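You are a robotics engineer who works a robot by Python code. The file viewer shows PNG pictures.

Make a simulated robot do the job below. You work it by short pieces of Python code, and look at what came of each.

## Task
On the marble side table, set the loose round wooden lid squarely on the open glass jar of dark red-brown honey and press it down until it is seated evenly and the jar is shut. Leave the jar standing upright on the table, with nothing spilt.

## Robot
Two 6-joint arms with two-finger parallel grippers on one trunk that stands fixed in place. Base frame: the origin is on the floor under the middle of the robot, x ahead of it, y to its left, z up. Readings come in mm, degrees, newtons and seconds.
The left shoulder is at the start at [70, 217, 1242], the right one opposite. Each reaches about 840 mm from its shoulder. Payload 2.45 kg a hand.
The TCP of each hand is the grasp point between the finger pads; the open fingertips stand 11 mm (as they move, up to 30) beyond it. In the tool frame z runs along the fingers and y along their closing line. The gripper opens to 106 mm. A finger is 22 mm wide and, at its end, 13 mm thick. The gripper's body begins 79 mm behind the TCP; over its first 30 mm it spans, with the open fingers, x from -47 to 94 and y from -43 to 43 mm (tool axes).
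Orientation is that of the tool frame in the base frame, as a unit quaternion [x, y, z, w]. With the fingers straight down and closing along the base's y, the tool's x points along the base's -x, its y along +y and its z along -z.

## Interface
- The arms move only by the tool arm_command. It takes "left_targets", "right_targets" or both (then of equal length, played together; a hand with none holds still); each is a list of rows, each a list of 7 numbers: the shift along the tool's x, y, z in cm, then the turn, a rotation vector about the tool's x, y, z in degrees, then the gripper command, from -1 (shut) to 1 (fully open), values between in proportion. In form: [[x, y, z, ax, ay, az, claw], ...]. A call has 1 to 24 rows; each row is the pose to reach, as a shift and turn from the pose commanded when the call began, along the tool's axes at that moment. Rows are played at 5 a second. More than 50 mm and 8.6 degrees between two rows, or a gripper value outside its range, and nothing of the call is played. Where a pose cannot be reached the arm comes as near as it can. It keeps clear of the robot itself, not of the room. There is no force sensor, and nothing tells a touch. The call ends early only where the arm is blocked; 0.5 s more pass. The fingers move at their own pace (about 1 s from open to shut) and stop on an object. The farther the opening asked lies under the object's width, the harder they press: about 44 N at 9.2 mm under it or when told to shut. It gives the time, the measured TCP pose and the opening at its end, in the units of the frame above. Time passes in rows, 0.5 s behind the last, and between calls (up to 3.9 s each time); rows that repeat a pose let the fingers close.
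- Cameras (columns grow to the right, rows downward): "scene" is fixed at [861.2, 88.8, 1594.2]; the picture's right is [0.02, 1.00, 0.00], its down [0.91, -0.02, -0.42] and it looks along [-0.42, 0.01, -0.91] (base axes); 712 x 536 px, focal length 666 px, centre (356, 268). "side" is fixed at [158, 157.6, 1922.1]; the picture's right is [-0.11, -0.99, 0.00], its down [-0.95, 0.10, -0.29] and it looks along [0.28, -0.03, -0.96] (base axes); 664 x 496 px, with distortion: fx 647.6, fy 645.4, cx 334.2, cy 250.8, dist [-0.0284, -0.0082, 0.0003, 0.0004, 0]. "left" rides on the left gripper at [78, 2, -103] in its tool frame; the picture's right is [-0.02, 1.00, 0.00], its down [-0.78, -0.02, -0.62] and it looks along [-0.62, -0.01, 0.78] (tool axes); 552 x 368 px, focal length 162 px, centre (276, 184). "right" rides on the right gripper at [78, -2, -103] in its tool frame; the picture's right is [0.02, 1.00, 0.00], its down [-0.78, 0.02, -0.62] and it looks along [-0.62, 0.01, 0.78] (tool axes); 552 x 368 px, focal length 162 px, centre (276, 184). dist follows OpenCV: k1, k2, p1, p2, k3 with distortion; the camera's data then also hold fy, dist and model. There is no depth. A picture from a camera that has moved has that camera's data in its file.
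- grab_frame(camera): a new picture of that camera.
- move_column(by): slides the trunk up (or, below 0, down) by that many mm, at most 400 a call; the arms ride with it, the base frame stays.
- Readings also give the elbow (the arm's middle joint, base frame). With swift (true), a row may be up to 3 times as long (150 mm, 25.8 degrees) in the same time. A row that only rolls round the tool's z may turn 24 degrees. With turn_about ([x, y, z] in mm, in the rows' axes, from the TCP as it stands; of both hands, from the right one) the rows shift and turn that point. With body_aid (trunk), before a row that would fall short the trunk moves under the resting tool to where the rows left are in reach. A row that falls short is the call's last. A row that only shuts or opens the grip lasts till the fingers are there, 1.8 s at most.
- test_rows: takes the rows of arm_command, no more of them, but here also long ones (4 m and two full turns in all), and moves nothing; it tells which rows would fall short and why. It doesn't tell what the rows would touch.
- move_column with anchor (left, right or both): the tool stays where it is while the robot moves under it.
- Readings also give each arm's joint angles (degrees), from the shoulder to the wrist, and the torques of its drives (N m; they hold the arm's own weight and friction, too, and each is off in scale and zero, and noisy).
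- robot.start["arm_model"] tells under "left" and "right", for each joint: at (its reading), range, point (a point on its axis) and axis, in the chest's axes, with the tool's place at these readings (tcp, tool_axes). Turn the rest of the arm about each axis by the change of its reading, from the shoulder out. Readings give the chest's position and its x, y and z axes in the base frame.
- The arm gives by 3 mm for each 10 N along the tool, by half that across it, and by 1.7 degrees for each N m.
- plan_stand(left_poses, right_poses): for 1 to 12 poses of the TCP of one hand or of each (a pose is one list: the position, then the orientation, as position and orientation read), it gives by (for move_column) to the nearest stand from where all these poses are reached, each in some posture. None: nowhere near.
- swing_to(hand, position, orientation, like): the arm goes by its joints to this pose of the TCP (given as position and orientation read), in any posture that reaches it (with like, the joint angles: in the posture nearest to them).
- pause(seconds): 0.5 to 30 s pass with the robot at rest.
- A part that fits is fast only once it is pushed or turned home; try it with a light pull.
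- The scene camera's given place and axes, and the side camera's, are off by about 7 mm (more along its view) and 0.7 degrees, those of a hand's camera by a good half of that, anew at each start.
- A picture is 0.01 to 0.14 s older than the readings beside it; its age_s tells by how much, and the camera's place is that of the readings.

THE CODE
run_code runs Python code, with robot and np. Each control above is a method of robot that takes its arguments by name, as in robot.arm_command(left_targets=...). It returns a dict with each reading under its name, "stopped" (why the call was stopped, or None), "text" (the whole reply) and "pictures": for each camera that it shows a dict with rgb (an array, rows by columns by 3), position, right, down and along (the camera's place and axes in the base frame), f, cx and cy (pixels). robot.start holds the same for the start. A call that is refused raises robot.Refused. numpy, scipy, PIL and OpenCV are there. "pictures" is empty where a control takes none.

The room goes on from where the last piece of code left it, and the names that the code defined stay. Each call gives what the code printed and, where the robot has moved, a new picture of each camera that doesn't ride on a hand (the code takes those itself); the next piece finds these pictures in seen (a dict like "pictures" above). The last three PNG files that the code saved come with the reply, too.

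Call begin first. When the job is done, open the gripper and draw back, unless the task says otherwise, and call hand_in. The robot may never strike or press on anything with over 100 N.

Request:
begin()

```text
The code runs in /workdir/runs/start0.
clock: 0.0
left_position: [378.0, 451.3, 856.7]
left_orientation: [0.0, 1.0, -0.001, -0.001]
left_width: 106.0
left_joint angles: [-24.9, 84.5, 0.0, 106.8, 77.2, -67.7, 18.0]
left_joint torques: [7.03, 11.62, -0.24, 1.94, 0.08, -0.04, 0.01]
left_elbow: [88.2, 514.9, 1205.4]
right_position: [640.9, -215.8, 899.6]
right_orientation: [0.0, 1.0, -0.001, -0.001]
right_width: 105.9
right_joint angles: [50.0, 0.0, 0.0, 53.4, 0.0, -103.3, 0.0]
right_joint torques: [14.59, 0.57, 0.32, 5.81, -0.06, 0.02, -0.03]
right_elbow: [318.0, -215.0, 1077.4]
trunk travel left (down, up): [-714.0, 226.0]
chest position: [3.7, 2.1, 1241.5]
chest axes: [[1.0, 0.0, -0.003], [0.0, 1.0, -0.0012], [0.003, 0.0012, 1.0]]
at 0 s; pictures: scene, side
```

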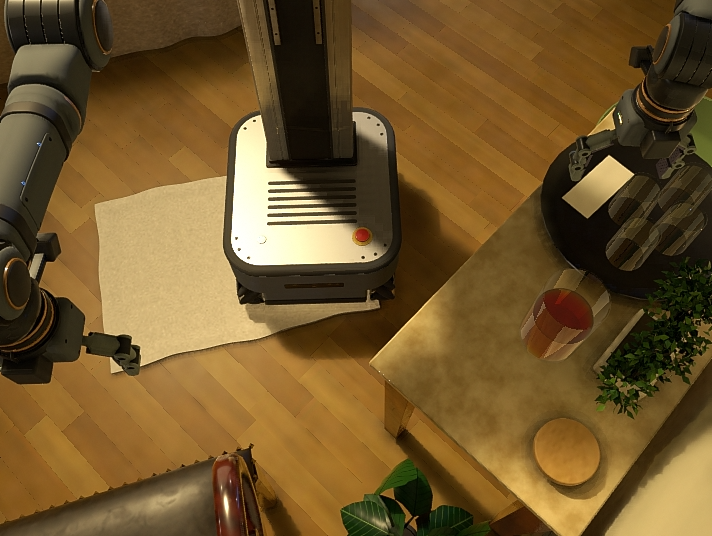

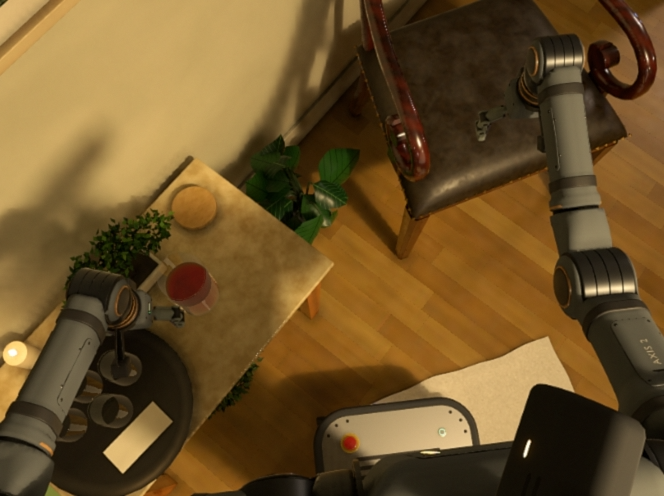

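```python
import numpy as np, cv2
from PIL import Image
from scipy.spatial.transform import Rotation as Rot
print(robot.start.keys())
print(robot.start['arm_model'])
P=robot.start['pictures']
for k,p in P.items(): print(k,{a:b for a,b in p.items() if a!='rgb'})
def crop(p,box,s,name):
    im=Image.fromarray(p['rgb']).crop(box); im=im.resize((im.width*s,im.height*s),Image.LANCZOS); im.save(name)
crop(P['scene'],(480,240,680,520),4,'a.png')
crop(P['side'],(110,150,290,340),5,'b.png')
l=robot.grab_frame(camera='left'); print(l.keys())
Image.fromarray(l['pictures']['left']['rgb']).resize((1104,736),Image.LANCZOS).save('c.png')
```

```text
dict_keys(['stopped', 'text', 'clock', 'left_position', 'left_orientation', 'left_width', 'left_joint angles', 'left_joint torques', 'left_elbow', 'right_position', 'right_orientation', 'right_width', 'right_joint angles', 'right_joint torques', 'right_elbow', 'trunk travel left (down, up)', 'chest position', 'chest axes', 'pictures', 'arm_model'])
{'left': {'at': [-24.9, 84.46, 0.0, 106.76, 77.2, -67.72, 18.02], 'range': [[-66.0, 170.0], [-23.0, 147.0], [0.0, 0.0], [2.0, 144.0], [-164.0, 164.0], [-115.0, 55.0], [-172.0, 172.0]], 'point': [[66.3, 146.1, 0.8], [66.3, 215.1, 0.9], [62.7, 304.0, -6.8], [81.1, 511.4, -37.2], [178.7, 510.0, -82.0], [371.9, 447.2, -164.3], [372.1, 447.3, -219.3]], 'axis': [[0.0, -1.0, -0.0012], [0.9083, 0.0005, -0.4183], [0.0, 0.0, 0.0], [-0.4164, -0.0954, -0.9042], [-0.8813, 0.2866, 0.3756], [-0.31, -0.9507, -0.002], [-0.0042, -0.0008, 1.0]], 'slides': [False, False, False, False, False, False, False], 'tcp': [372.8, 447.4, -381.3], 'tool_axes': [[-1.0, 0.0007, -0.0042], [0.0007, 1.0, 0.0008], [0.0042, 0.0008, -1.0]]}, 'right': {'at': [50.04, 0.03, 0.0, 53.39, 0.03, -103.32, -0.02], 'range': [[-66.0, 170.0], [-23.0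, 147.0], [0.0, 0.0], [2.0, 144.0], [-164.0, 164.0], [-115.0, 55.0], [-172.0, 172.0]], 'point': [[66.3, -149.2, 0.5], [66.3, -218.2, 0.4], [134.9, -218.2, -56.8], [313.9, -218.1, -167.3], [421.1, -218.2, -171.8], [634.2, -218.3, -120.3], [634.5, -218.2, -175.3]], 'axis': [[0.0, -1.0, -0.0012], [-0.6399, 0.0009, -0.7684], [0.0, 0.0, 0.0], [-0.0004, -1.0, -0.0009], [0.972, -0.0006, 0.2351], [-0.0002, -1.0, -0.0014], [0.005, 0.0014, -1.0]], 'slides': [False, False, False, False, False, False, False], 'tcp': [635.3, -218.0, -337.3], 'tool_axes': [[-1.0, -0.0001, -0.005], [-0.0001, 1.0, 0.0014], [0.005, 0.0014, -1.0]]}}
scene {'position': array([ 861.2,   88.8, 1594.2]), 'right': array([0.0223, 0.9998, 0.    ]), 'down': array([ 0.9077, -0.0202, -0.4191]), 'along': array([-0.4189,  0.0093, -0.908 ]), 'f': 665.6, 'cx': 356.0, 'cy': 268.0, 'age_s': 0.073}
right {'position': array([ 562.7, -217.5, 1003.5]), 'right': array([-2.210e-02,  9.998e-01, -5.000e-04]), 'down': array([0.784 , 0.0177, 0.6205]), 'along': array([ 0.6204,  0.0133, -0.7842]), 'f': 162.3, 'cx': 276.0, 'cy': 184.0, 'age_s': 0.083}
left {'position': array([301.4, 451.4, 960.4]), 'right': array([ 2.200e-02,  9.998e-01, -9.000e-04]), 'down': array([ 0.7847, -0.0167,  0.6196]), 'along': array([ 0.6194, -0.0143, -0.7849]), 'f': 162.3, 'cx': 276.0, 'cy': 184.0, 'age_s': 0.107}
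side {'position': array([ 158. ,  157.6, 1922.1]), 'right': array([-0.1095, -0.994 ,  0.    ]), 'down': array([-0.9524,  0.1049, -0.2863]), 'along': array([ 0.2846, -0.0314, -0.9581]), 'f': 647.6, 'cx': 334.2, 'cy': 250.8, 'fy': 645.4, 'dist': array([-0.0284, -0.0082,  0.0003,  0.0004,  0.    ]), 'model': 'radial', 'age_s': 0.083}
dict_keys(['stopped', 'text', 'taken', 'pictures'])
at 0 s; pictures: a.png, b.png, c.png
```

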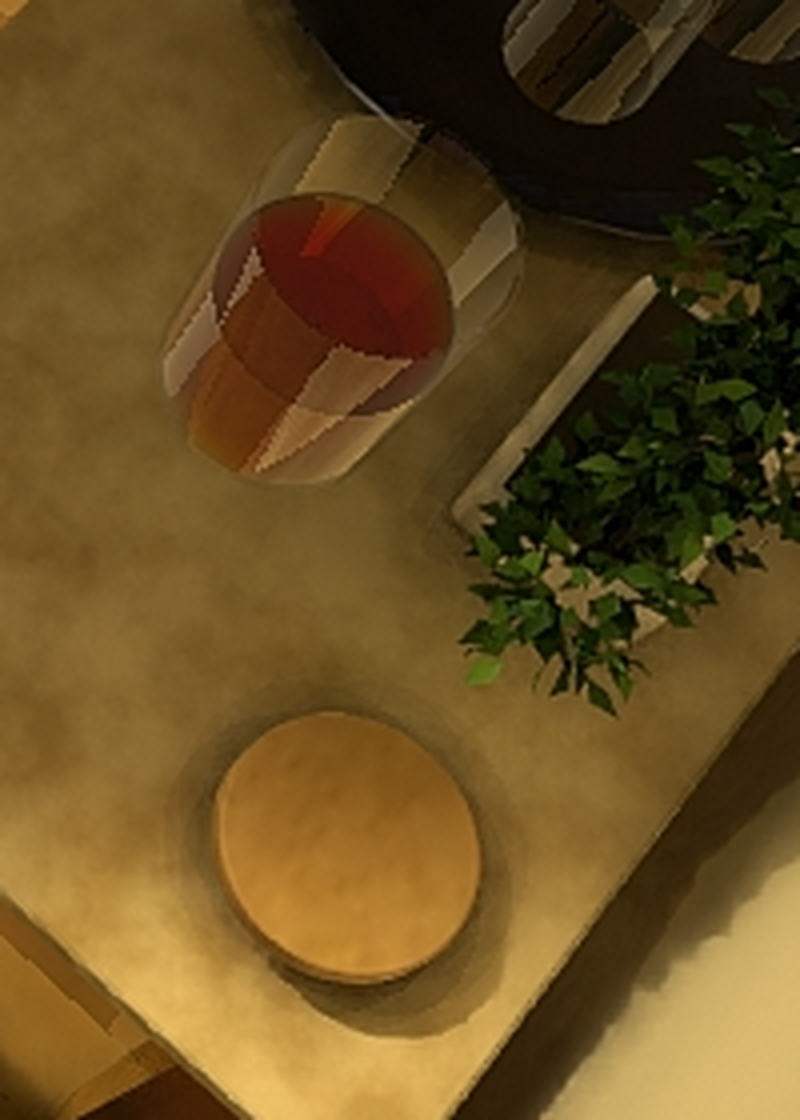

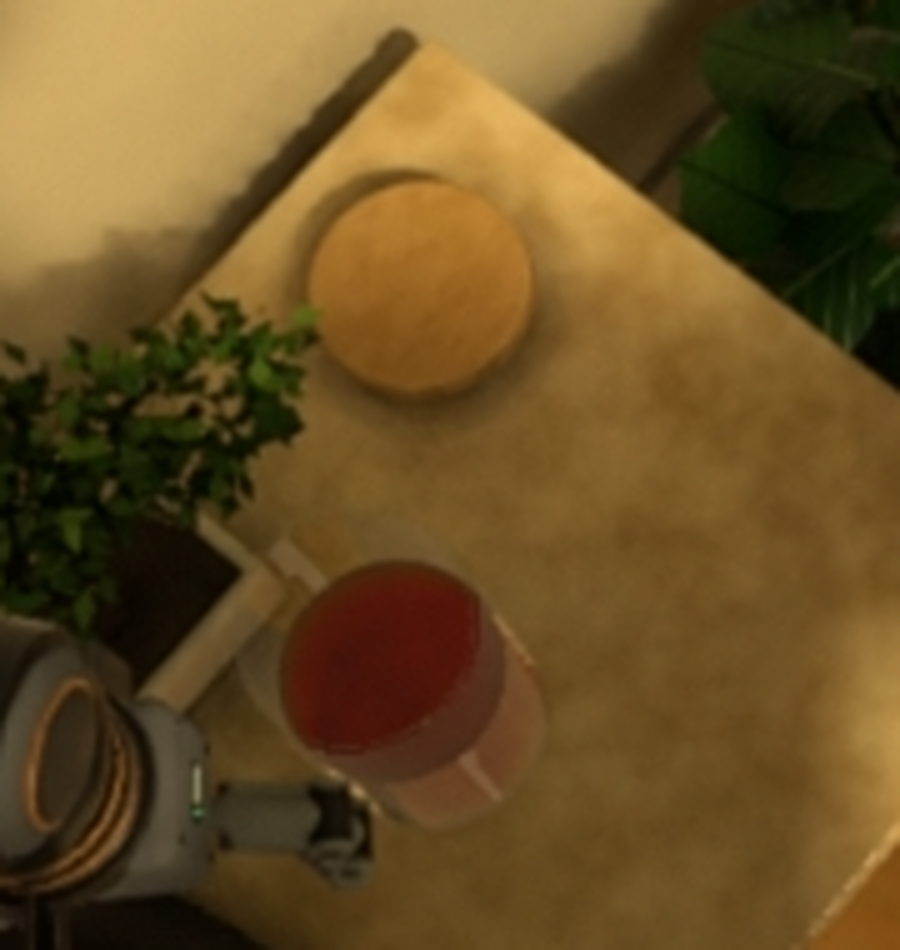

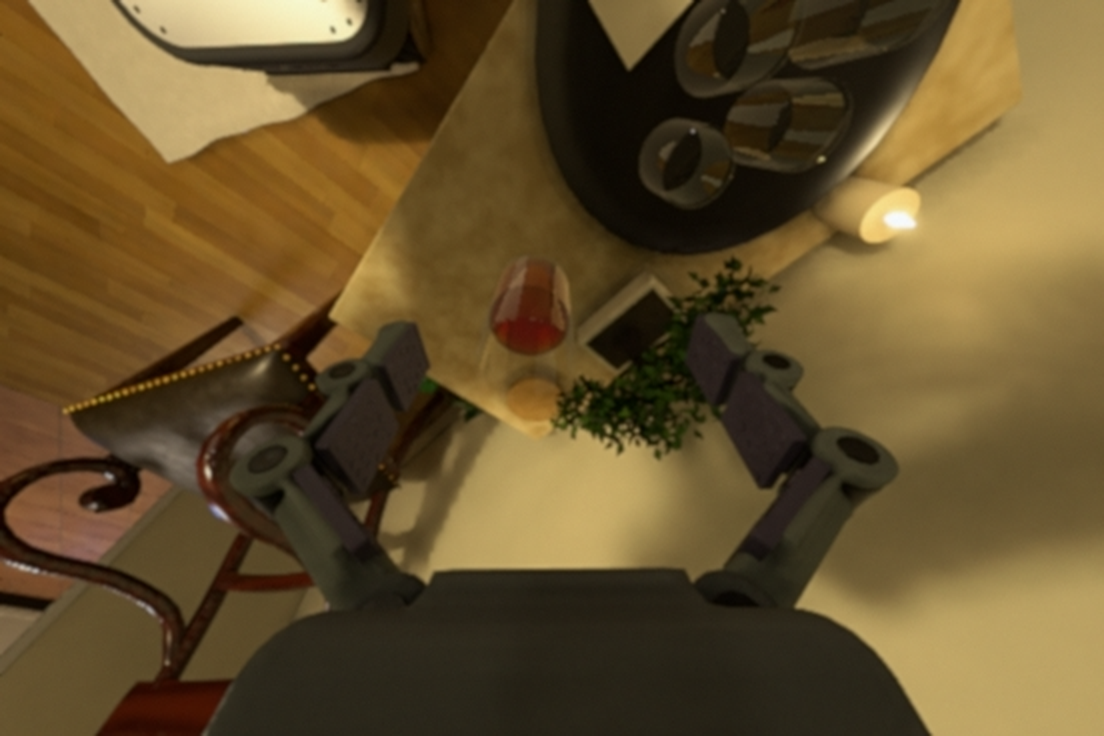

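```python
def ray(p,u,v):
    x=(u-p['cx'])/p['f']; y=(v-p['cy'])/p.get('fy',p['f'])
    if 'dist' in p:
        K=np.array([[p['f'],0,p['cx']],[0,p['fy'],p['cy']],[0,0,1]])
        x,y=cv2.undistortPoints(np.array([[[u,v]]],float),K,np.array(p['dist']))[0,0]
    d=x*np.array(p['right'])+y*np.array(p['down'])+np.array(p['along'])
    return np.array(p['position'],float),d/np.linalg.norm(d)
def tri(*obs):
    A=np.zeros((3,3));b=np.zeros(3);R=[ray(*o) for o in obs]
    for o,d in R:
        M=np.eye(3)-np.outer(d,d);A+=M;b+=M@o
    X=np.linalg.solve(A,b)
    return X.round(1),[round(np.linalg.norm(np.cross(X-o,d)),1) for o,d in R]
def onz(p,u,v,z):
    o,d=ray(p,u,v); return o+d*(z-o[2])/d[2]
def proj(p,X):
    X=np.atleast_2d(X)-np.array(p['position'])
    z=X@np.array(p['along']);x=X@np.array(p['right'])/z;y=X@np.array(p['down'])/z
    if 'dist' in p:
        k1,k2,p1,p2,k3=p['dist'];r2=x*x+y*y;k=1+k1*r2+k2*r2**2+k3*r2**3
        x,y=x*k+2*p1*x*y+p2*(r2+2*x*x),y*k+p1*(r2+2*y*y)+2*p2*x*y
    return np.c_[p['cx']+p['f']*x,p['cy']+p.get('fy',p['f'])*y]
L0=l['pictures']['left'];S=P['scene'];D=P['side']
print('lid',tri((S,567.25,450.75),(D,194.2,207.4)),tri((S,567.25,450.75),(D,194.2,207.4),(L0,266.5,199.5)))
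print('honey',tri((S,480+335/4,240+303/4),(D,110+393/5,150+672/5)))
print('corner',tri((S,370,363),(D,333,264)),tri((S,370,363),(D,333,264),(L0,165,158)))
X=tri((S,567.25,450.75),(D,194.2,207.4))[0]
print(onz(S,480+217/4,240+830/4,X[2]),onz(S,480+482/4,240+860/4,X[2]))
```

```text
lid (array([697.3, 413.1, 562.4]), [np.float64(0.5), np.float64(0.5)]) (array([696.5, 413.3, 552.8]), [np.float64(2.4), np.float64(4.8), np.float64(5.8)])
honey (array([503.4, 420.1, 626.2]), [np.float64(1.1), np.float64(1.1)])
corner (array([542.3, 118.5, 526. ]), [np.float64(0.6), np.float64(0.6)]) (array([539.7, 116.5, 529.2]), [np.float64(4.3), np.float64(2.2), np.float64(6.4)])
[691.28727745 363.26901107 562.4       ] [704.59060917 461.87811755 562.4       ]
at 0 s; pictures: none, as the robot has not moved
```

```python
print('far corner',onz(D,110+428/5,150+42/5,530), 'edge',onz(D,110+160/5,150+322/5,530), onz(S,480+445/4,240+1115/4,530),onz(S,480+797/4,240+650/4,530))
print('leaf',tri((S,480+485/4,240+670/4),(D,110+305/5,150+318/5)))
def ortho(p,z,name=None,x0=300,x1=900,y0=100,y1=700,s=1.5):
    xs=np.arange(x1,x0,-1/s);ys=np.arange(y1,y0,-1/s)
    XX,YY=np.meshgrid(xs,ys,indexing='ij')
    uv=proj(p,np.c_[XX.ravel(),YY.ravel(),np.full(XX.size,z)]).astype(np.float32).reshape(*XX.shape,2)
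    im=cv2.remap(p['rgb'],uv[...,0]-.5,uv[...,1]-.5,cv2.INTER_CUBIC)
    for x in range(int(np.ceil(x0/50)*50),int(x1),50):
        r=int((x1-x)*s);cv2.line(im,(0,r),(12,r),(0,255,255),1);cv2.putText(im,str(x),(14,r+4),0,.4,(0,255,255))
    for y in range(int(np.ceil(y0/50)*50),int(y1),50):
        c=int((y1-y)*s);cv2.line(im,(c,0),(c,12),(0,255,255),1);cv2.putText(im,str(y),(c-10,24),0,.4,(0,255,255))
    if name: Image.fromarray(im).save(name)
    return im
ortho(S,530,'a.png');ortho(D,530,'b.png')
def ori(az,tilt,roll=0):
    # fingers down, tipped outward (along azimuth az) by tilt
    R0=Rot.from_quat([0,1,0,0])
    return Rot.from_euler('z',az,degrees=True)*Rot.from_euler('y',-tilt,degrees=True)*R0*Rot.from_euler('z',roll,degrees=True)
for t in (0,10,15,20,25,30,35):
    R=ori(17,t); print(t,R.as_matrix()[:,2].round(2),robot.plan_stand(left_poses=[[697,413,550,*R.as_quat()],[697,413,650,*R.as_quat()],[503,420,690,*R.as_quat()],[503,420,760,*R.as_quat()]])['text'])
```

```text
far corner [833.17907162 410.77904394 530.        ] edge [706.47362466 539.77458742 530.        ] [792.24679607 443.29808667 530.        ] [620.36885447 614.92721482 530.        ]
leaf (array([652.9, 444. , 651.9]), [np.float64(1.8), np.float64(1.8)])
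0 [ 0.  0. -1.] by: None
10 [ 0.17  0.05 -0.98] by: None
15 [ 0.25  0.08 -0.97] by: None
20 [ 0.33  0.1  -0.94] by: -400.0
25 [ 0.4   0.12 -0.91] by: -400.0
30 [ 0.48  0.15 -0.87] by: -400.0
35 [ 0.55  0.17 -0.82] by: -500.0
at 0 s; pictures: scene, side, a.png, b.png
```

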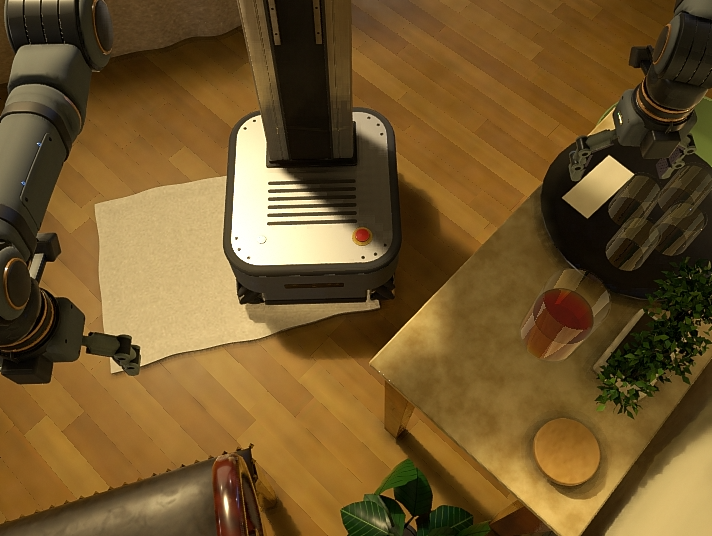

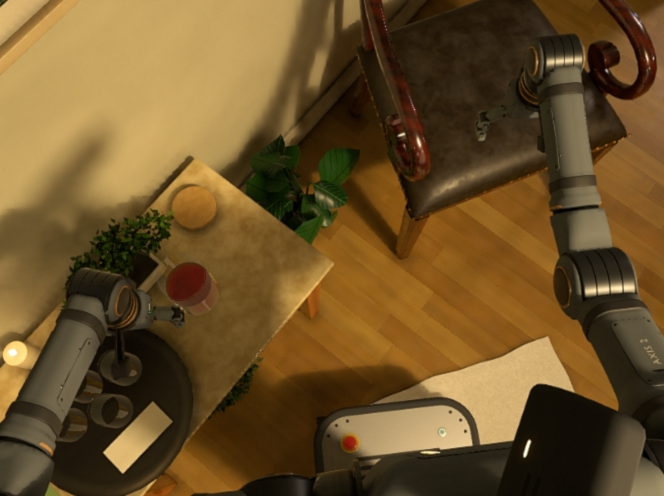

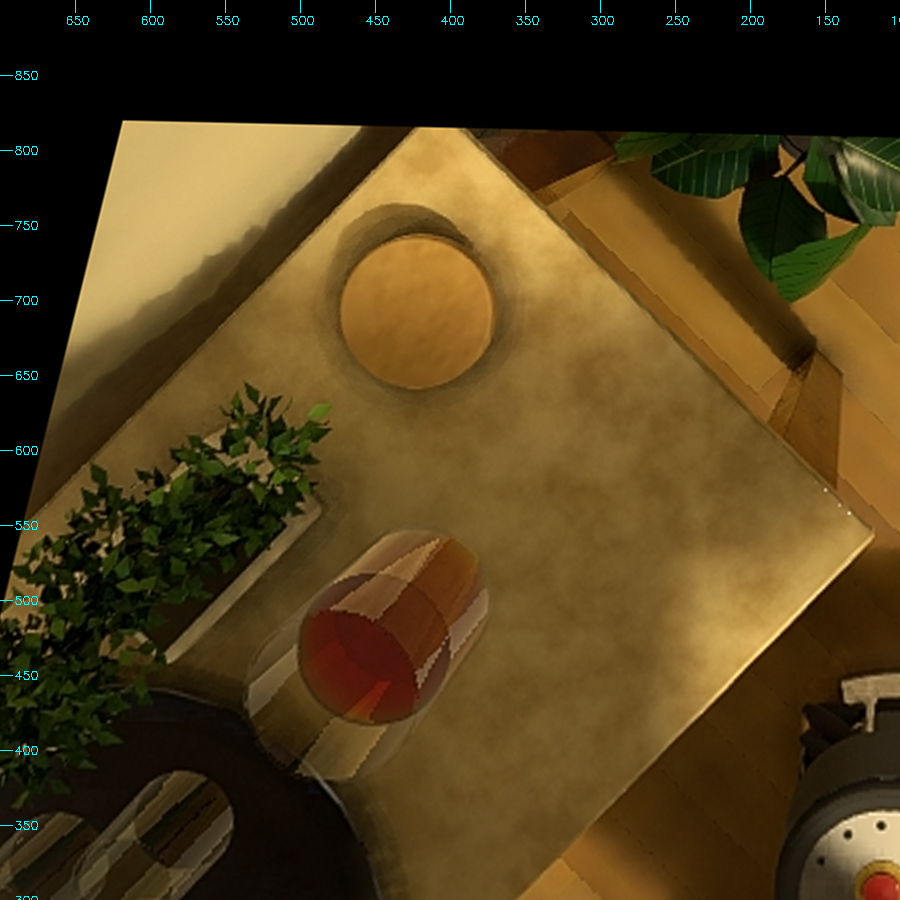

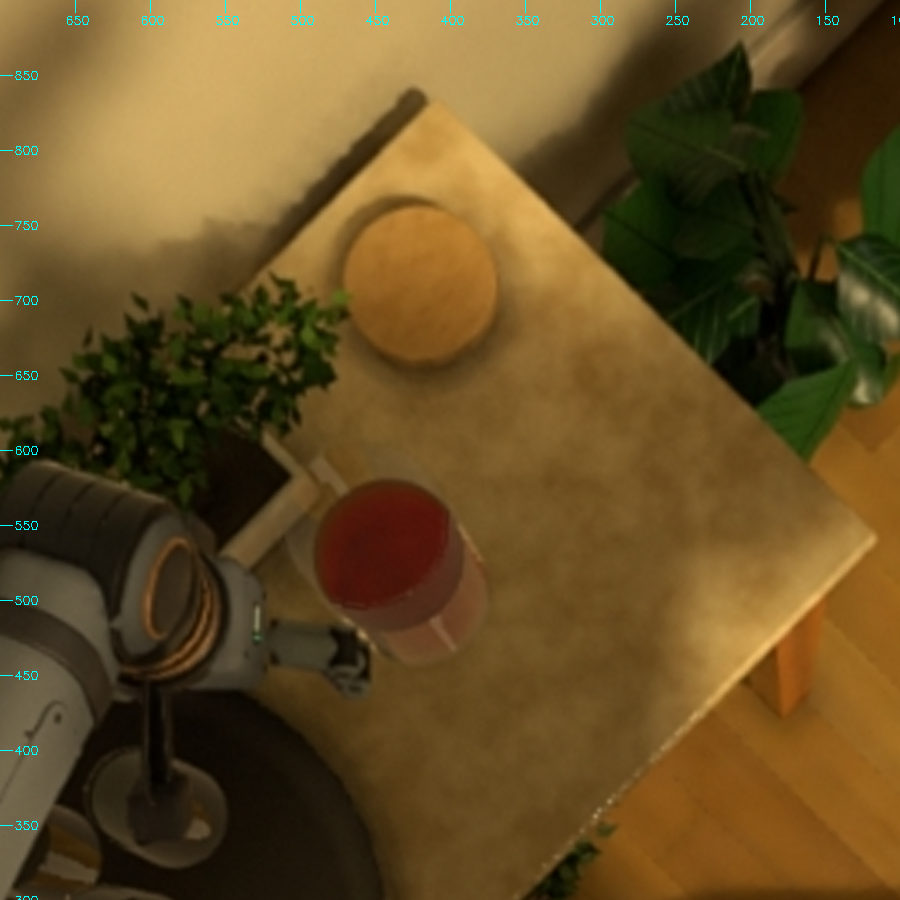

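```python
from scipy.optimize import least_squares
AM=robot.start['arm_model']
st=dict(robot.start)
def fk(h,q,chest=None):
    m=AM[h];Rm=np.eye(3);t=np.zeros(3);pts=[]
    for i in range(7):
        p=np.array(m['point'][i]);a=np.array(m['axis'][i]);pts.append(Rm@p+t)
        if np.linalg.norm(a)<.5: continue
        Ri=Rot.from_rotvec(a/np.linalg.norm(a)*np.radians(q[i]-m['at'][i])).as_matrix()
        t=t+Rm@(p-Ri@p);Rm=Rm@Ri
    pts.append(Rm@np.array(m['tcp'])+t)
    c=np.array(st['chest position'] if chest is None else chest);A=np.array(st['chest axes']).T
    return (A@np.array(pts).T).T+c, A@Rm@np.array(m['tool_axes']).T
def ik(h,pos,R,q0,chest=None):
    idx=[0,1,3,4,5,6];rg=np.array(AM[h]['range'])[idx]
    def full(x): q=np.zeros(7);q[idx]=x;return q
    def f(x):
        p,M=fk(h,full(x),chest);return np.r_[p[-1]-pos,200*(Rot.from_matrix(M)*R.inv()).as_rotvec()]
    r=least_squares(f,np.clip(np.array(q0,float)[idx],rg[:,0]+.1,rg[:,1]-.1),bounds=(rg[:,0],rg[:,1]))
    return full(r.x),np.linalg.norm(r.fun)
np.set_printoptions(suppress=True,precision=2,linewidth=160)
print(fk('left',st['left_joint angles'])[0])
for dz in (-300,-400,-470):
  ch=np.array(st['chest position'])+[0,0,dz]
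  for az,t in((17,20),(17,25),(0,25),(35,25)):
    for pos in ([697,413,550],[697,413,700],[503,420,700],[503,420,780]):
        q,e=ik('left',np.array(pos),ori(az,t),[40,20,0,60,10,-70,0],ch)
        p,_=fk('left',q,ch);print(dz,az,t,pos,q.round(0),round(e,1),'elb',p[3].round(0),'wr',p[5].round(0))
```

```text
[[  70.    148.2  1241.93]
 [  70.    217.2  1241.94]
 [  66.41  306.1  1234.2 ]
 [  84.78  513.48 1203.63]
 [ 182.24  511.95 1158.55]
 [ 375.14  448.9  1075.73]
 [ 375.2   448.94 1020.73]
 [ 375.48  448.89  858.73]]
-300 17 20 [697, 413, 550] [ 54.  17.   0.  32.   9. -67.   3.] 0.0 elb [317. 306. 798.] wr [626. 391. 754.]
-300 17 20 [697, 413, 700] [ 58.  20.   0.  52.  10. -91.   4.] 0.0 elb [323. 317. 817.] wr [626. 391. 904.]
-300 17 20 [503, 420, 700] [ 13.  56.   0. 110.  51. -97.  32.] 0.0 elb [137. 465. 788.] wr [432. 398. 904.]
-300 17 20 [503, 420, 780] [  26.   56.    0.  109.   54. -109.   31.] 0.0 elb [170. 464. 806.] wr [432. 398. 984.]
-300 17 25 [697, 413, 550] [ 46.  18.   0.  43.  10. -66.   5.] 0.0 elb [296. 308. 768.] wr [609. 386. 747.]
-300 17 25 [697, 413, 700] [ 52.  20.   0.  60.  11. -89.   6.] 0.0 elb [309. 321. 795.] wr [609. 386. 897.]
-300 17 25 [503, 420, 700] [  7.  64.   0. 113.  53. -87.  37.] 0.0 elb [116. 484. 814.] wr [415. 393. 897.]
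-300 17 25 [503, 420, 780] [ 20.  64.   0. 114.  58. -99.  36.] 0.0 elb [141. 486. 831.] wr [415. 393. 977.]
-300 0 25 [697, 413, 550] [ 48.  20.   0.  40.  21. -66. -17.] 0.0 elb [296. 321. 776.] wr [605. 413. 747.]
-300 0 25 [697, 413, 700] [ 53.  23.   0.  58.  20. -88. -12.] 0.0 elb [306. 335. 801.] wr [605. 413. 897.]
-300 0 25 [503, 420, 700] [  1.  76.   0. 111.  69. -72.  22.] 0.0 elb [100. 507. 873.] wr [411. 420. 897.]
-300 0 25 [503, 420, 780] [ 13.  78.   0. 111.  75. -83.  21.] 0.0 elb [112. 509. 889.] wr [411. 420. 977.]
-300 35 25 [697, 413, 550] [ 49.  15.   0.  40.  -1. -67.  26.] 0.0 elb [307. 293. 775.] wr [622. 360. 747.]
-300 35 25 [697, 413, 700] [ 54.  17.   0.  58.   0. -90.  23.] 0.0 elb [318. 303. 799.] wr [622. 360. 897.]
-300 35 25 [503, 420, 700] [  14.   50.    0.  113.   36. -102.   48.] 0.0 elb [144. 444. 761.] wr [428. 367. 897.]
-300 35 25 [503, 420, 780] [  26.   50.    0.  114.   40. -114.   46.] 0.0 elb [180. 445. 783.] wr [428. 367. 977.]
-400 17 20 [697, 413, 550] [ 54.  19.   0.  49.  10. -84.   4.] 0.0 elb [316. 314. 702.] wr [626. 391. 754.]
-400 17 20 [697, 413, 700] [  69.   19.    0.   51.    7. -100.    3.] 0.0 elb [342. 316. 767.] wr [626. 391. 904.]
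-400 17 20 [503, 420, 700] [  30.   55.    0.  109.   53. -113.   30.] 0.0 elb [182. 460. 708.] wr [432. 398. 904.]
-400 17 20 [503, 420, 780] [  39.   60.    0.  109.   61. -115.   31.] 20.2 elb [188. 474. 744.] wr [409. 410. 972.]
-400 17 25 [697, 413, 550] [ 49.  20.   0.  57.  11. -82.   6.] 0.0 elb [300. 318. 680.] wr [609. 386. 747.]
-400 17 25 [697, 413, 700] [ 63.  20.   0.  59.   9. -99.   4.] 0.0 elb [332. 320. 742.] wr [609. 386. 897.]
-400 17 25 [503, 420, 700] [  24.   63.    0.  113.   58. -103.   35.] 0.0 elb [153. 482. 729.] wr [415. 393. 897.]
-400 17 25 [503, 420, 780] [  39.   58.    0.  110.   58. -115.   31.] 8.5 elb [192. 470. 739.] wr [406. 398. 971.]
-400 0 25 [697, 413, 550] [ 49.  23.   0.  55.  21. -82. -13.] 0.0 elb [298. 332. 686.] wr [605. 413. 747.]
-400 0 25 [697, 413, 700] [ 64.  23.   0.  57.  18. -98. -12.] 0.0 elb [329. 334. 748.] wr [605. 413. 897.]
-400 0 25 [503, 420, 700] [ 18.  75.   0. 111.  73. -89.  20.] 0.0 elb [122. 504. 777.] wr [411. 420. 897.]
-400 0 25 [503, 420, 780] [  40.   60.    0.  106.   65. -113.   15.] 0.0 elb [190. 474. 747.] wr [411. 420. 977.]
-400 35 25 [697, 413, 550] [ 51.  16.   0.  55.   0. -84.  24.] 0.0 elb [310. 301. 684.] wr [622. 360. 747.]
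-400 35 25 [697, 413, 700] [ 65.  17.   0.  57.  -2. -99.  21.] 0.0 elb [340. 303. 747.] wr [622. 360. 897.]
-400 35 25 [503, 420, 700] [  29.   51.    0.  114.   42. -115.   46.] 3.2 elb [185. 449. 692.] wr [424. 370. 895.]
-400 35 25 [503, 420, 780] [  37.   59.    0.  114.   54. -115.   48.] 25.4 elb [184. 473. 737.] wr [399. 384. 963.]
-470 17 20 [697, 413, 550] [ 60.  20.   0.  52.   9. -93.   4.] 0.0 elb [327. 317. 655.] wr [626. 391. 754.]
-470 17 20 [697, 413, 700] [  79.   18.    0.   44.    4. -104.    1.] 0.0 elb [353. 311. 749.] wr [626. 391. 904.]
-470 17 20 [503, 420, 700] [  38.   59.    0.  109.   60. -115.   31.] 17.1 elb [188. 472. 669.] wr [412. 408. 894.]
-470 17 20 [503, 420, 780] [  47.   63.    0.  108.   67. -115.   32.] 44.4 elb [188. 483. 701.] wr [382. 421. 952.]
-470 17 25 [697, 413, 550] [ 54.  20.   0.  60.  11. -91.   5.] 0.0 elb [313. 321. 633.] wr [609. 386. 747.]
-470 17 25 [697, 413, 700] [  73.   19.    0.   54.    6. -103.    2.] 0.0 elb [347. 316. 720.] wr [609. 386. 897.]
-470 17 25 [503, 420, 700] [  38.   58.    0.  110.   57. -115.   31.] 5.4 elb [192. 468. 665.] wr [409. 397. 893.]
-470 17 25 [503, 420, 780] [  47.   62.    0.  109.   64. -115.   31.] 32.4 elb [193. 480. 698.] wr [380. 411. 953.]
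-470 0 25 [697, 413, 550] [ 55.  23.   0.  58.  20. -90. -12.] 0.0 elb [310. 336. 639.] wr [605. 413. 747.]
-470 0 25 [697, 413, 700] [  74.   22.    0.   52.   15. -103.  -14.] 0.0 elb [343. 329. 726.] wr [605. 413. 897.]
-470 0 25 [503, 420, 700] [  38.   62.    0.  107.   66. -110.   16.] 0.0 elb [180. 479. 678.] wr [411. 420. 897.]
-470 0 25 [503, 420, 780] [  49.   61.    0.  105.   69. -115.   15.] 22.5 elb [198. 478. 700.] wr [387. 431. 959.]
-470 35 25 [697, 413, 550] [ 56.  17.   0.  58.  -0. -92.  23.] 0.0 elb [323. 304. 637.] wr [622. 360. 747.]
-470 35 25 [697, 413, 700] [  75.   16.    0.   52.   -4. -104.   18.] 0.0 elb [354. 299. 726.] wr [622. 360. 897.]
-470 35 25 [503, 420, 700] [  35.   58.    0.  114.   52. -115.   48.] 22.4 elb [184. 471. 662.] wr [403. 383. 885.]
-470 35 25 [503, 420, 780] [  44.   63.    0.  113.   60. -115.   48.] 48.2 elb [184. 483. 697.] wr [374. 396. 945.]
at 0 s; pictures: none, as the robot has not moved
```

```python
print('armrest',tri((S,228,457),(D,415,178)))
ch=np.array(st['chest position'])+[0,0,-300]
for pos,az,t in (([480,-50,850],45,52),([480,0,850],50,52),([470,250,690],75,52),([440,260,690],65,52),([500,250,690],85,52),([420,280,690],55,52)):
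    q,e=ik('right',np.array(pos),ori(az,t),[30,0,0,90,-30,-70,0],ch)
    p,_=fk('right',q,ch);print(az,t,pos,q.round(0),round(e,1),'elb',p[3].round(0),'wr',p[5].round(0))
```

```text
armrest (array([700.6, -88.3, 596.1]), [np.float64(6.1), np.float64(6.1)])
45 52 [480, -50, 850] [  22.  -23.    0.  135.   16. -115.  -32.] 13.1 elb [ 201. -100.  700.] wr [ 361. -180.  970.]
50 52 [480, 0, 850] [  25.  -23.    0.  128.   23. -115.  -32.] 31.4 elb [ 214. -100.  707.] wr [ 391. -168.  969.]
75 52 [470, 250, 690] [ 37. -23.   0.  57.  49. -89. -71.] 138.7 elb [ 257. -100.  740.] wr [571. -21. 743.]
65 52 [440, 260, 690] [ 27. -23.   0.  68.  50. -88. -68.] 174.3 elb [ 221. -100.  711.] wr [539. -42. 721.]
85 52 [500, 250, 690] [ 71. -23.   0.   2.  58. -76. -89.] 104.0 elb [ 339. -100.  881.] wr [614.  27. 767.]
55 52 [420, 280, 690] [ 22. -23.   0.  71.  52. -85. -67.] 210.6 elb [ 201. -100.  700.] wr [521. -47. 698.]
at 0 s; pictures: none, as the robot has not moved
```

```python
def upd(r):
    for k,v in r.items():
        if k not in('pictures',): st[k]=v
    return r
def pose(h='left'): return np.array(st[h+'_position'],float),Rot.from_quat(st[h+'_orientation'])
R=ori(20,60);pos=np.array([600,-150,1160])
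q,e=ik('right',pos,R,st['right_joint angles']);print(q,e,fk('right',q)[0])
if e<1:
    r=upd(robot.swing_to(hand='right',position=pos.tolist(),orientation=R.as_quat().tolist(),like=q.tolist()));print(r['text'])
```

```text
[ 29.95  -0.67   0.   121.69  16.66 -93.17  -9.7 ] 2.8906782317367707e-12 [[  70.   -147.1  1241.98]
 [  70.   -216.1  1241.96]
 [ 114.53 -215.07 1164.55]
 [ 244.17 -212.55  998.9 ]
 [ 319.2  -212.95 1075.6 ]
 [ 423.39 -214.27 1268.49]
 [ 468.16 -197.96 1241.01]
 [ 600.   -150.   1160.  ]]
Traceback (most recent call last):
  File "code6", line 10, in <module>
    r=upd(robot.swing_to(hand='right',position=pos.tolist(),orientation=R.as_quat().tolist(),like=q.tolist()));print(r['text'])
          ~~~~~~~~~~~~~~^^^^^^^^^^^^^^^^^^^^^^^^^^^^^^^^^^^^^^^^^^^^^^^^^^^^^^^^^^^^^^^^^^^^^^^^^^^^^^^^^^^^^
Refused: it found no way there; nothing moved
at 0 s; pictures: scene, side
```

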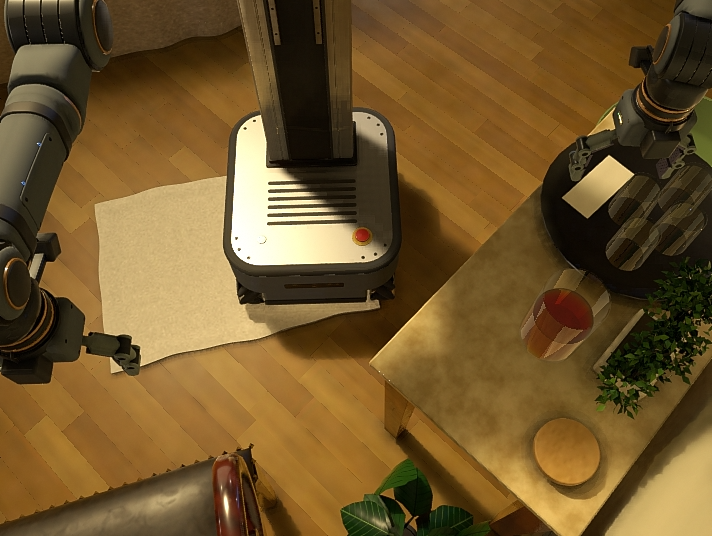

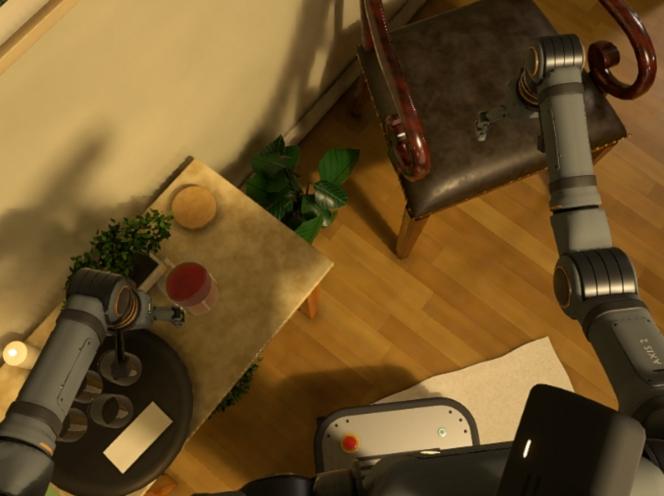

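```python
cmd={h:[*pose(h),1.0] for h in('left','right')}
def rows_to(h,pos,R=None,g=None,step=25,astep=5,n=None,hold=0):
    p0,R0,g0=cmd[h]
    R=R0 if R is None else R; g=g0 if g is None else g
    d=R0.inv().apply(np.array(pos,float)-p0); rv=np.degrees((R0.inv()*R).as_rotvec())
    if n is None: n=max(1,int(np.ceil(max(np.linalg.norm(d)/step,np.linalg.norm(rv)/astep))))
    rows=[[*(d*(i/n)/10),*(rv*(i/n)),g] for i in range(1,n+1)]
    rows+=[rows[-1]]*hold
    return [[float(x) for x in r] for r in rows],np.array(pos,float),R,g
def show(h='left'):
    p,R=pose(h);print(h,'t',st['clock'],'pos',p,'err',(p-cmd[h][0]).round(1),'rot err',np.degrees((R*cmd[h][1].inv()).as_rotvec()).round(2),'w',st[h+'_width'],'\n  q',st[h+'_joint angles'],'tq',st[h+'_joint torques'],'chest z',st['chest position'][2],'stopped',st['stopped'])
def go(pos,R=None,g=None,h='left',test=False,**k):
    rows,p,R,g=rows_to(h,pos,R,g,**k)
    if test: print(len(rows),robot.test_rows(**{h+'_targets':rows})['text']);return
    r=upd(robot.arm_command(**{h+'_targets':rows}))
    cmd[h]=[p,R,g];show(h)
    if r['stopped'] or np.linalg.norm(pose(h)[0]-p)>5: print(r['text'])
    return r
go([640,-215,1160],ori(0,60),h='right',test=True)
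go([600,-150,1160],ori(20,60),h='right',test=True)
```

```text
13 every row is in reach
13 every row is in reach
at 0 s; pictures: scene, side
```

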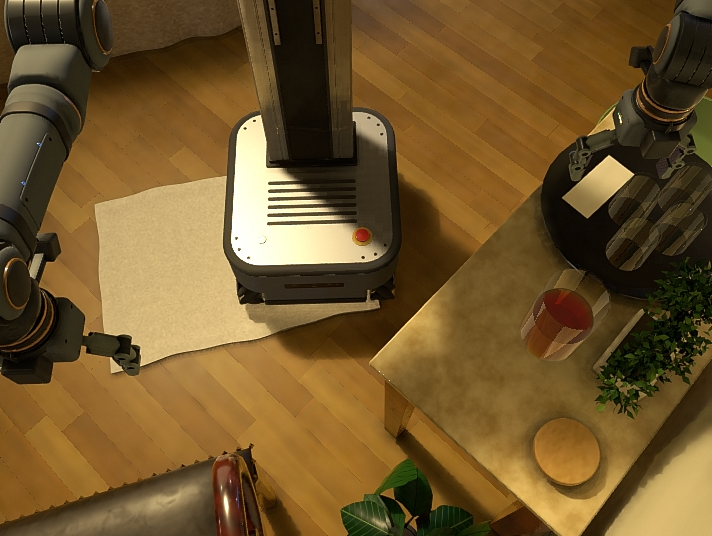

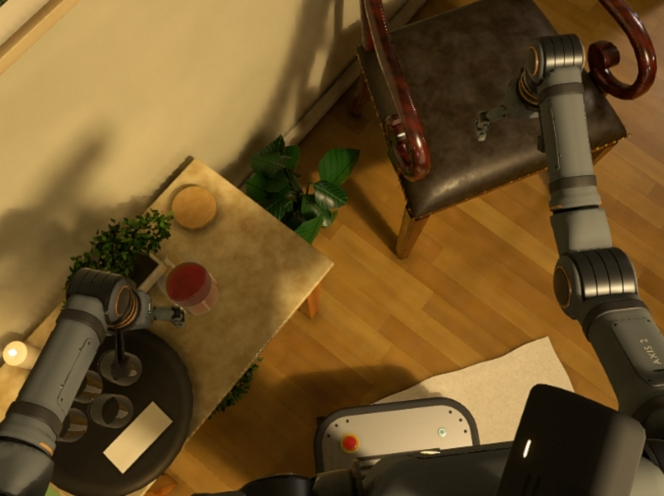

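```python
go([620,-170,1180],ori(20,60),h='right',n=18)
go([520,350,900],ori(15,25),test=True)
go([520,350,900],ori(15,25),n=14)
r=upd(robot.move_column(by=-130));print(r['text'])
for h in cmd: cmd[h][0]=cmd[h][0]+[0,0,-130];show(h)
views=[]
def snap(name='c.png',cam='left',s=2,box=None):
    p=robot.grab_frame(camera=cam)['pictures'][cam]
    p['tcp']=pose('left')
    views.append(p);print('view',len(views)-1,cam,p['position'])
    if name: crop(p,box or (0,0,p['rgb'].shape[1],p['rgb'].shape[0]),s,name)
    return p
v=snap()
```

```text
right t 4.4 pos [ 619.7 -171.3 1180.5] err [-0.3 -1.3  0.5] rot err [ 0.16 -0.08  0.04] w 105.9 
  q [35.6, 6.8, 0.0, 117.3, 23.6, -92.8, -5.9] tq [10.49, 1.64, 0.2, 4.47, 0.12, 0.95, 0.01] chest z 1241.5 stopped None
8 every row is in reach
left t 8.5 pos [518.1 346.3 900.3] err [-1.9 -3.7  0.3] rot err [-0.02  0.18 -0.16] w 106.0 
  q [5.7, 30.9, 0.0, 111.7, 23.0, -91.4, 24.4] tq [9.41, 6.94, -0.26, 8.02, -0.15, 0.45, 0.0] chest z 1240.6 stopped None
clock: 10.8
left_position: [516.0, 346.1, 771.7]
left_orientation: [-0.126, 0.968, 0.028, 0.213]
left_width: 106.0
left_joint angles: [5.6, 30.9, 0.0, 111.7, 23.0, -91.4, 24.4]
left_joint torques: [10.02, 6.5, -0.48, 6.97, -0.3, 0.52, -0.05]
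left_elbow: [119.8, 368.1, 860.6]
right_position: [619.1, -171.9, 1052.9]
right_orientation: [-0.15, 0.852, 0.088, 0.493]
right_width: 105.9
right_joint angles: [35.6, 6.4, 0.0, 117.5, 23.2, -93.1, -6.1]
right_joint torques: [10.33, 0.87, 0.4, 4.31, -0.04, 0.96, -0.06]
right_elbow: [267.3, -247.0, 890.1]
trunk travel left (down, up): [-584.0, 356.0]
chest position: [2.2, 1.6, 1111.8]
chest axes: [[1.0, 0.0, -0.0026], [0.0, 1.0, -0.0005], [0.0026, 0.0005, 1.0]]
left t 10.8 pos [516.  346.1 771.7] err [-4.  -3.9  1.7] rot err [-0.02  0.18 -0.16] w 106.0 
  q [5.6, 30.9, 0.0, 111.7, 23.0, -91.4, 24.4] tq [10.02, 6.5, -0.48, 6.97, -0.3, 0.52, -0.05] chest z 1111.8 stopped None
right t 10.8 pos [ 619.1 -171.9 1052.9] err [-0.9 -1.9  2.9] rot err [ 0.16 -0.08  0.04] w 105.9 
  q [35.6, 6.4, 0.0, 117.5, 23.2, -93.1, -6.1] tq [10.33, 0.87, 0.4, 4.31, -0.04, 0.96, -0.06] chest z 1111.8 stopped None
view 0 left [406.4 318.8 832. ]
at 11 s; pictures: scene, side, c.png
```

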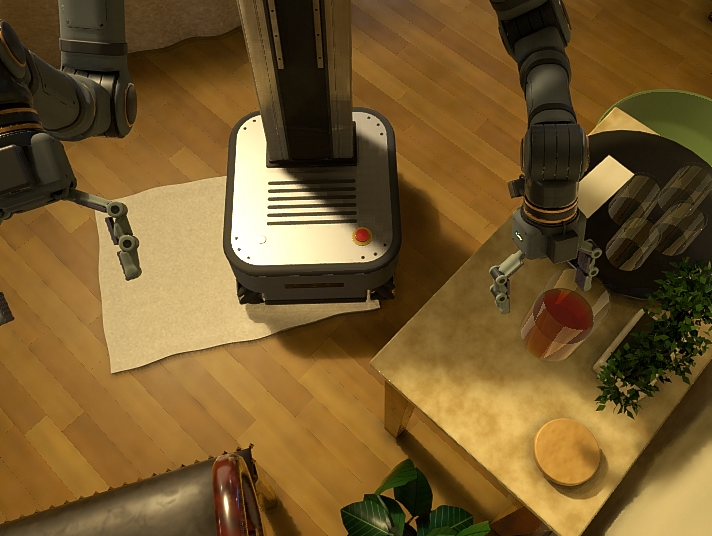

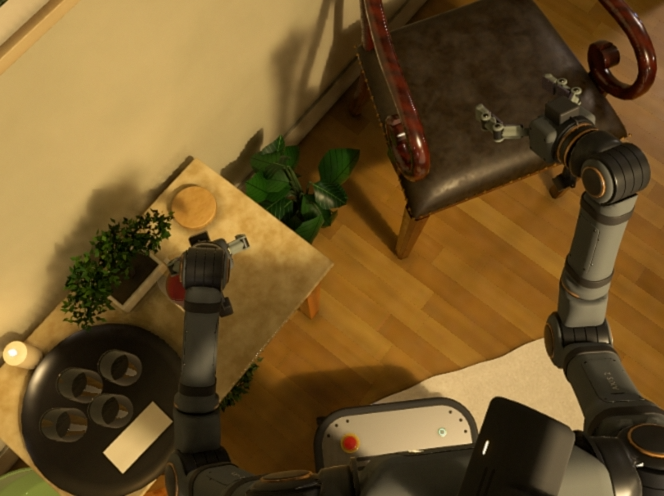

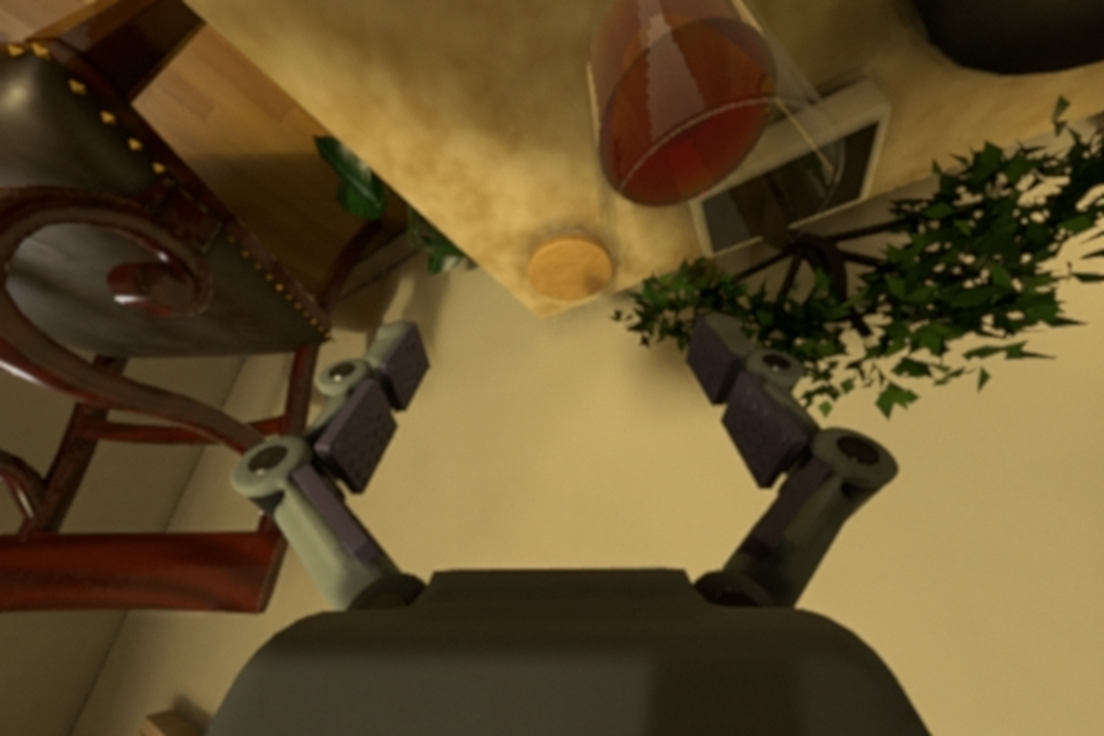

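```python
cmd['left'][0]=cmd['left'][0]+[-2.5,-3,1]
r=upd(robot.move_column(by=-150,anchor='left'));print(r['stopped'])
cmd['right'][0]=cmd['right'][0]+[0,0,-150]
show();show('right')
v=snap('a.png')
go([500,400,790],ori(10,10),test=True)
```

```text
None
left t 13.8 pos [516.3 346.5 771.5] err [-1.2 -0.5  0.5] rot err [-0.02  0.18 -0.16] w 106.0 
  q [23.9, 37.8, 0.0, 117.9, 34.7, -113.1, 29.1] tq [12.04, 6.44, -0.27, 4.99, -0.22, 0.48, -0.02] chest z 961.0 stopped None
right t 13.8 pos [ 618.5 -172.2  902.2] err [-1.5 -2.2  2.2] rot err [ 0.06 -0.1  -0.02] w 105.9 
  q [35.7, 6.6, 0.0, 117.4, 23.3, -93.0, -6.1] tq [11.18, 1.38, 0.09, 4.02, 0.01, 0.85, 0.03] chest z 961.0 stopped None
view 1 left [406.7 319.3 831.9]
4 left hand would fall short: row 2, 3, 4 (row 2: joint 5 at its end (1 is at the shoulder); short by 7.0 mm and 2.0 degrees; another posture of the arm reaches the last pose; with body_aid the robot looks for a place from which the rows are in reach)
at 14 s; pictures: scene, side, a.png
```

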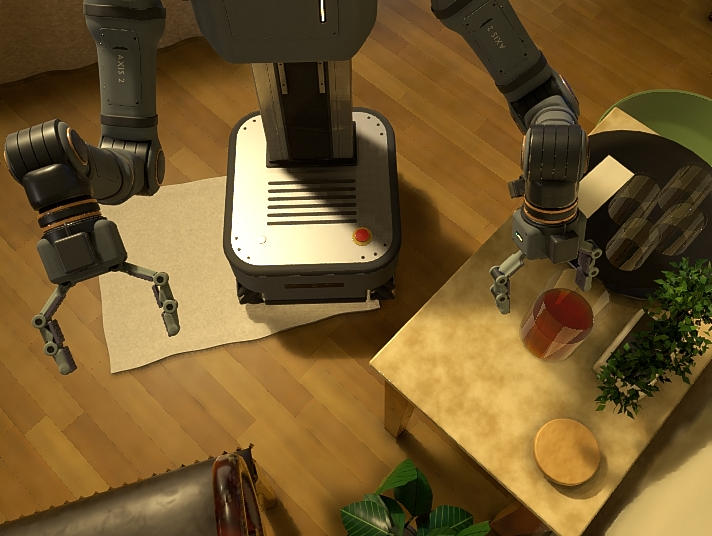

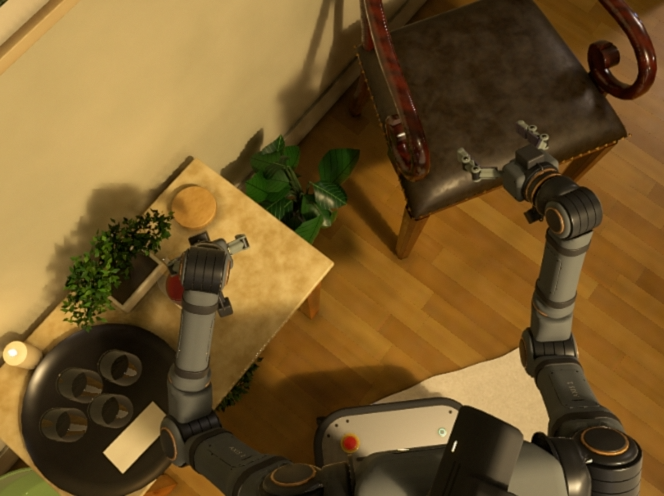

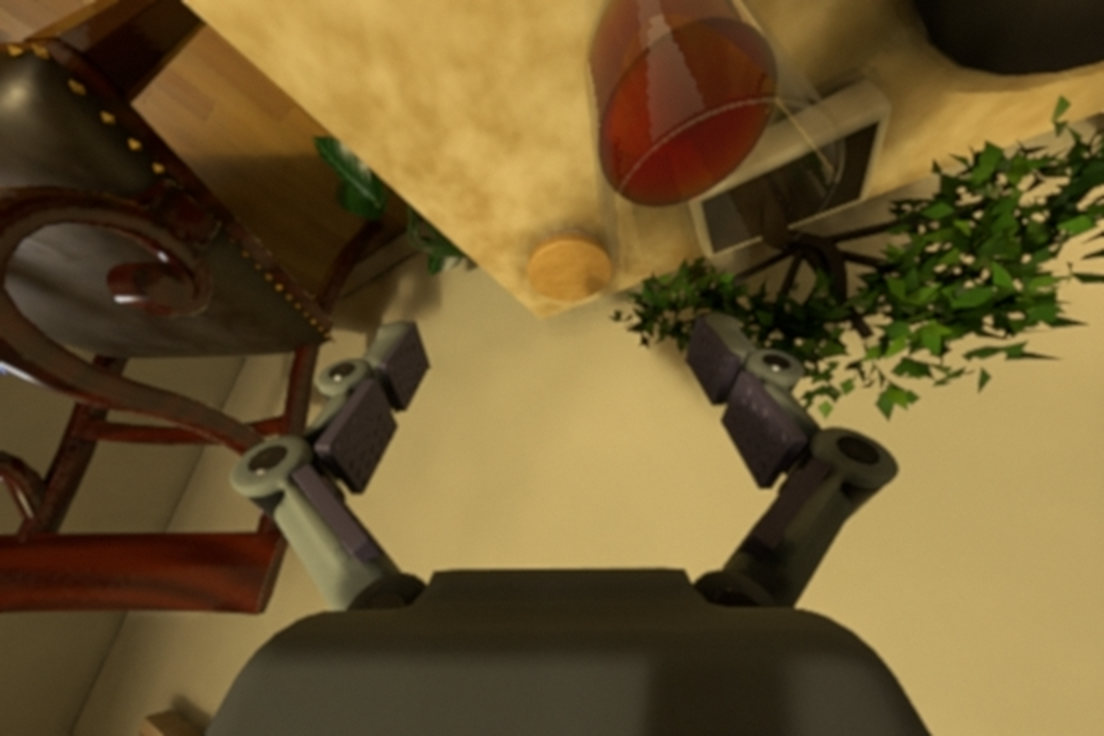

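```python
def circ(c,r,n=90,nrm=None):
    a=np.linspace(0,2*np.pi,n);X=np.c_[r*np.cos(a),r*np.sin(a),0*a]
    if nrm is not None: X=Rot.align_vectors([nrm],[[0,0,1]])[0].apply(X)
    return X+np.array(c)
def over(p,box,s,curves=(),name=None,gain=1.0,pts=()):
    im=np.array(Image.fromarray(p['rgb']).crop(box).resize(((box[2]-box[0])*s,(box[3]-box[1])*s),Image.BICUBIC))
    im=np.clip(im.astype(float)*gain,0,255).astype(np.uint8)
    cols=[(0,255,255),(0,255,0),(255,0,255),(255,255,255),(80,120,255),(255,0,0)]
    for i,C in enumerate(curves):
        uv=(proj(p,C)-box[:2])*s
        for u in uv: cv2.circle(im,(int(round(u[0])),int(round(u[1]))),1,cols[i%6],-1)
    for x in range((box[0]+9)//10*10,box[2],10):
        cv2.line(im,((x-box[0])*s,0),((x-box[0])*s,6),(255,255,255),1)
        if x%20==0: cv2.putText(im,str(x),((x-box[0])*s-12,18),0,.4,(255,255,255))
    for y in range((box[1]+9)//10*10,box[3],10):
        cv2.line(im,(0,(y-box[1])*s),(6,(y-box[1])*s),(255,255,255),1)
        if y%20==0: cv2.putText(im,str(y),(8,(y-box[1])*s+4),0,.4,(255,255,255))
    if name: Image.fromarray(im).save(name)
    return im
over(views[1],(280,0,440,150),6,[circ([503,420,700],50),circ([503,420,626],46)],'a.png',1.2)
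over(S,(510,255,620,370),8,[circ([503,420,700],50),circ([503,420,626],46),circ([503,420,530],46)],'b.png',1.5)
over(L0,(225,115,305,225),8,[circ([503,420,700],50),circ([503,420,626],46),circ([503,420,530],46)],'c.png',1.4)
```

```text
at 14 s; pictures: a.png, b.png, c.png
```

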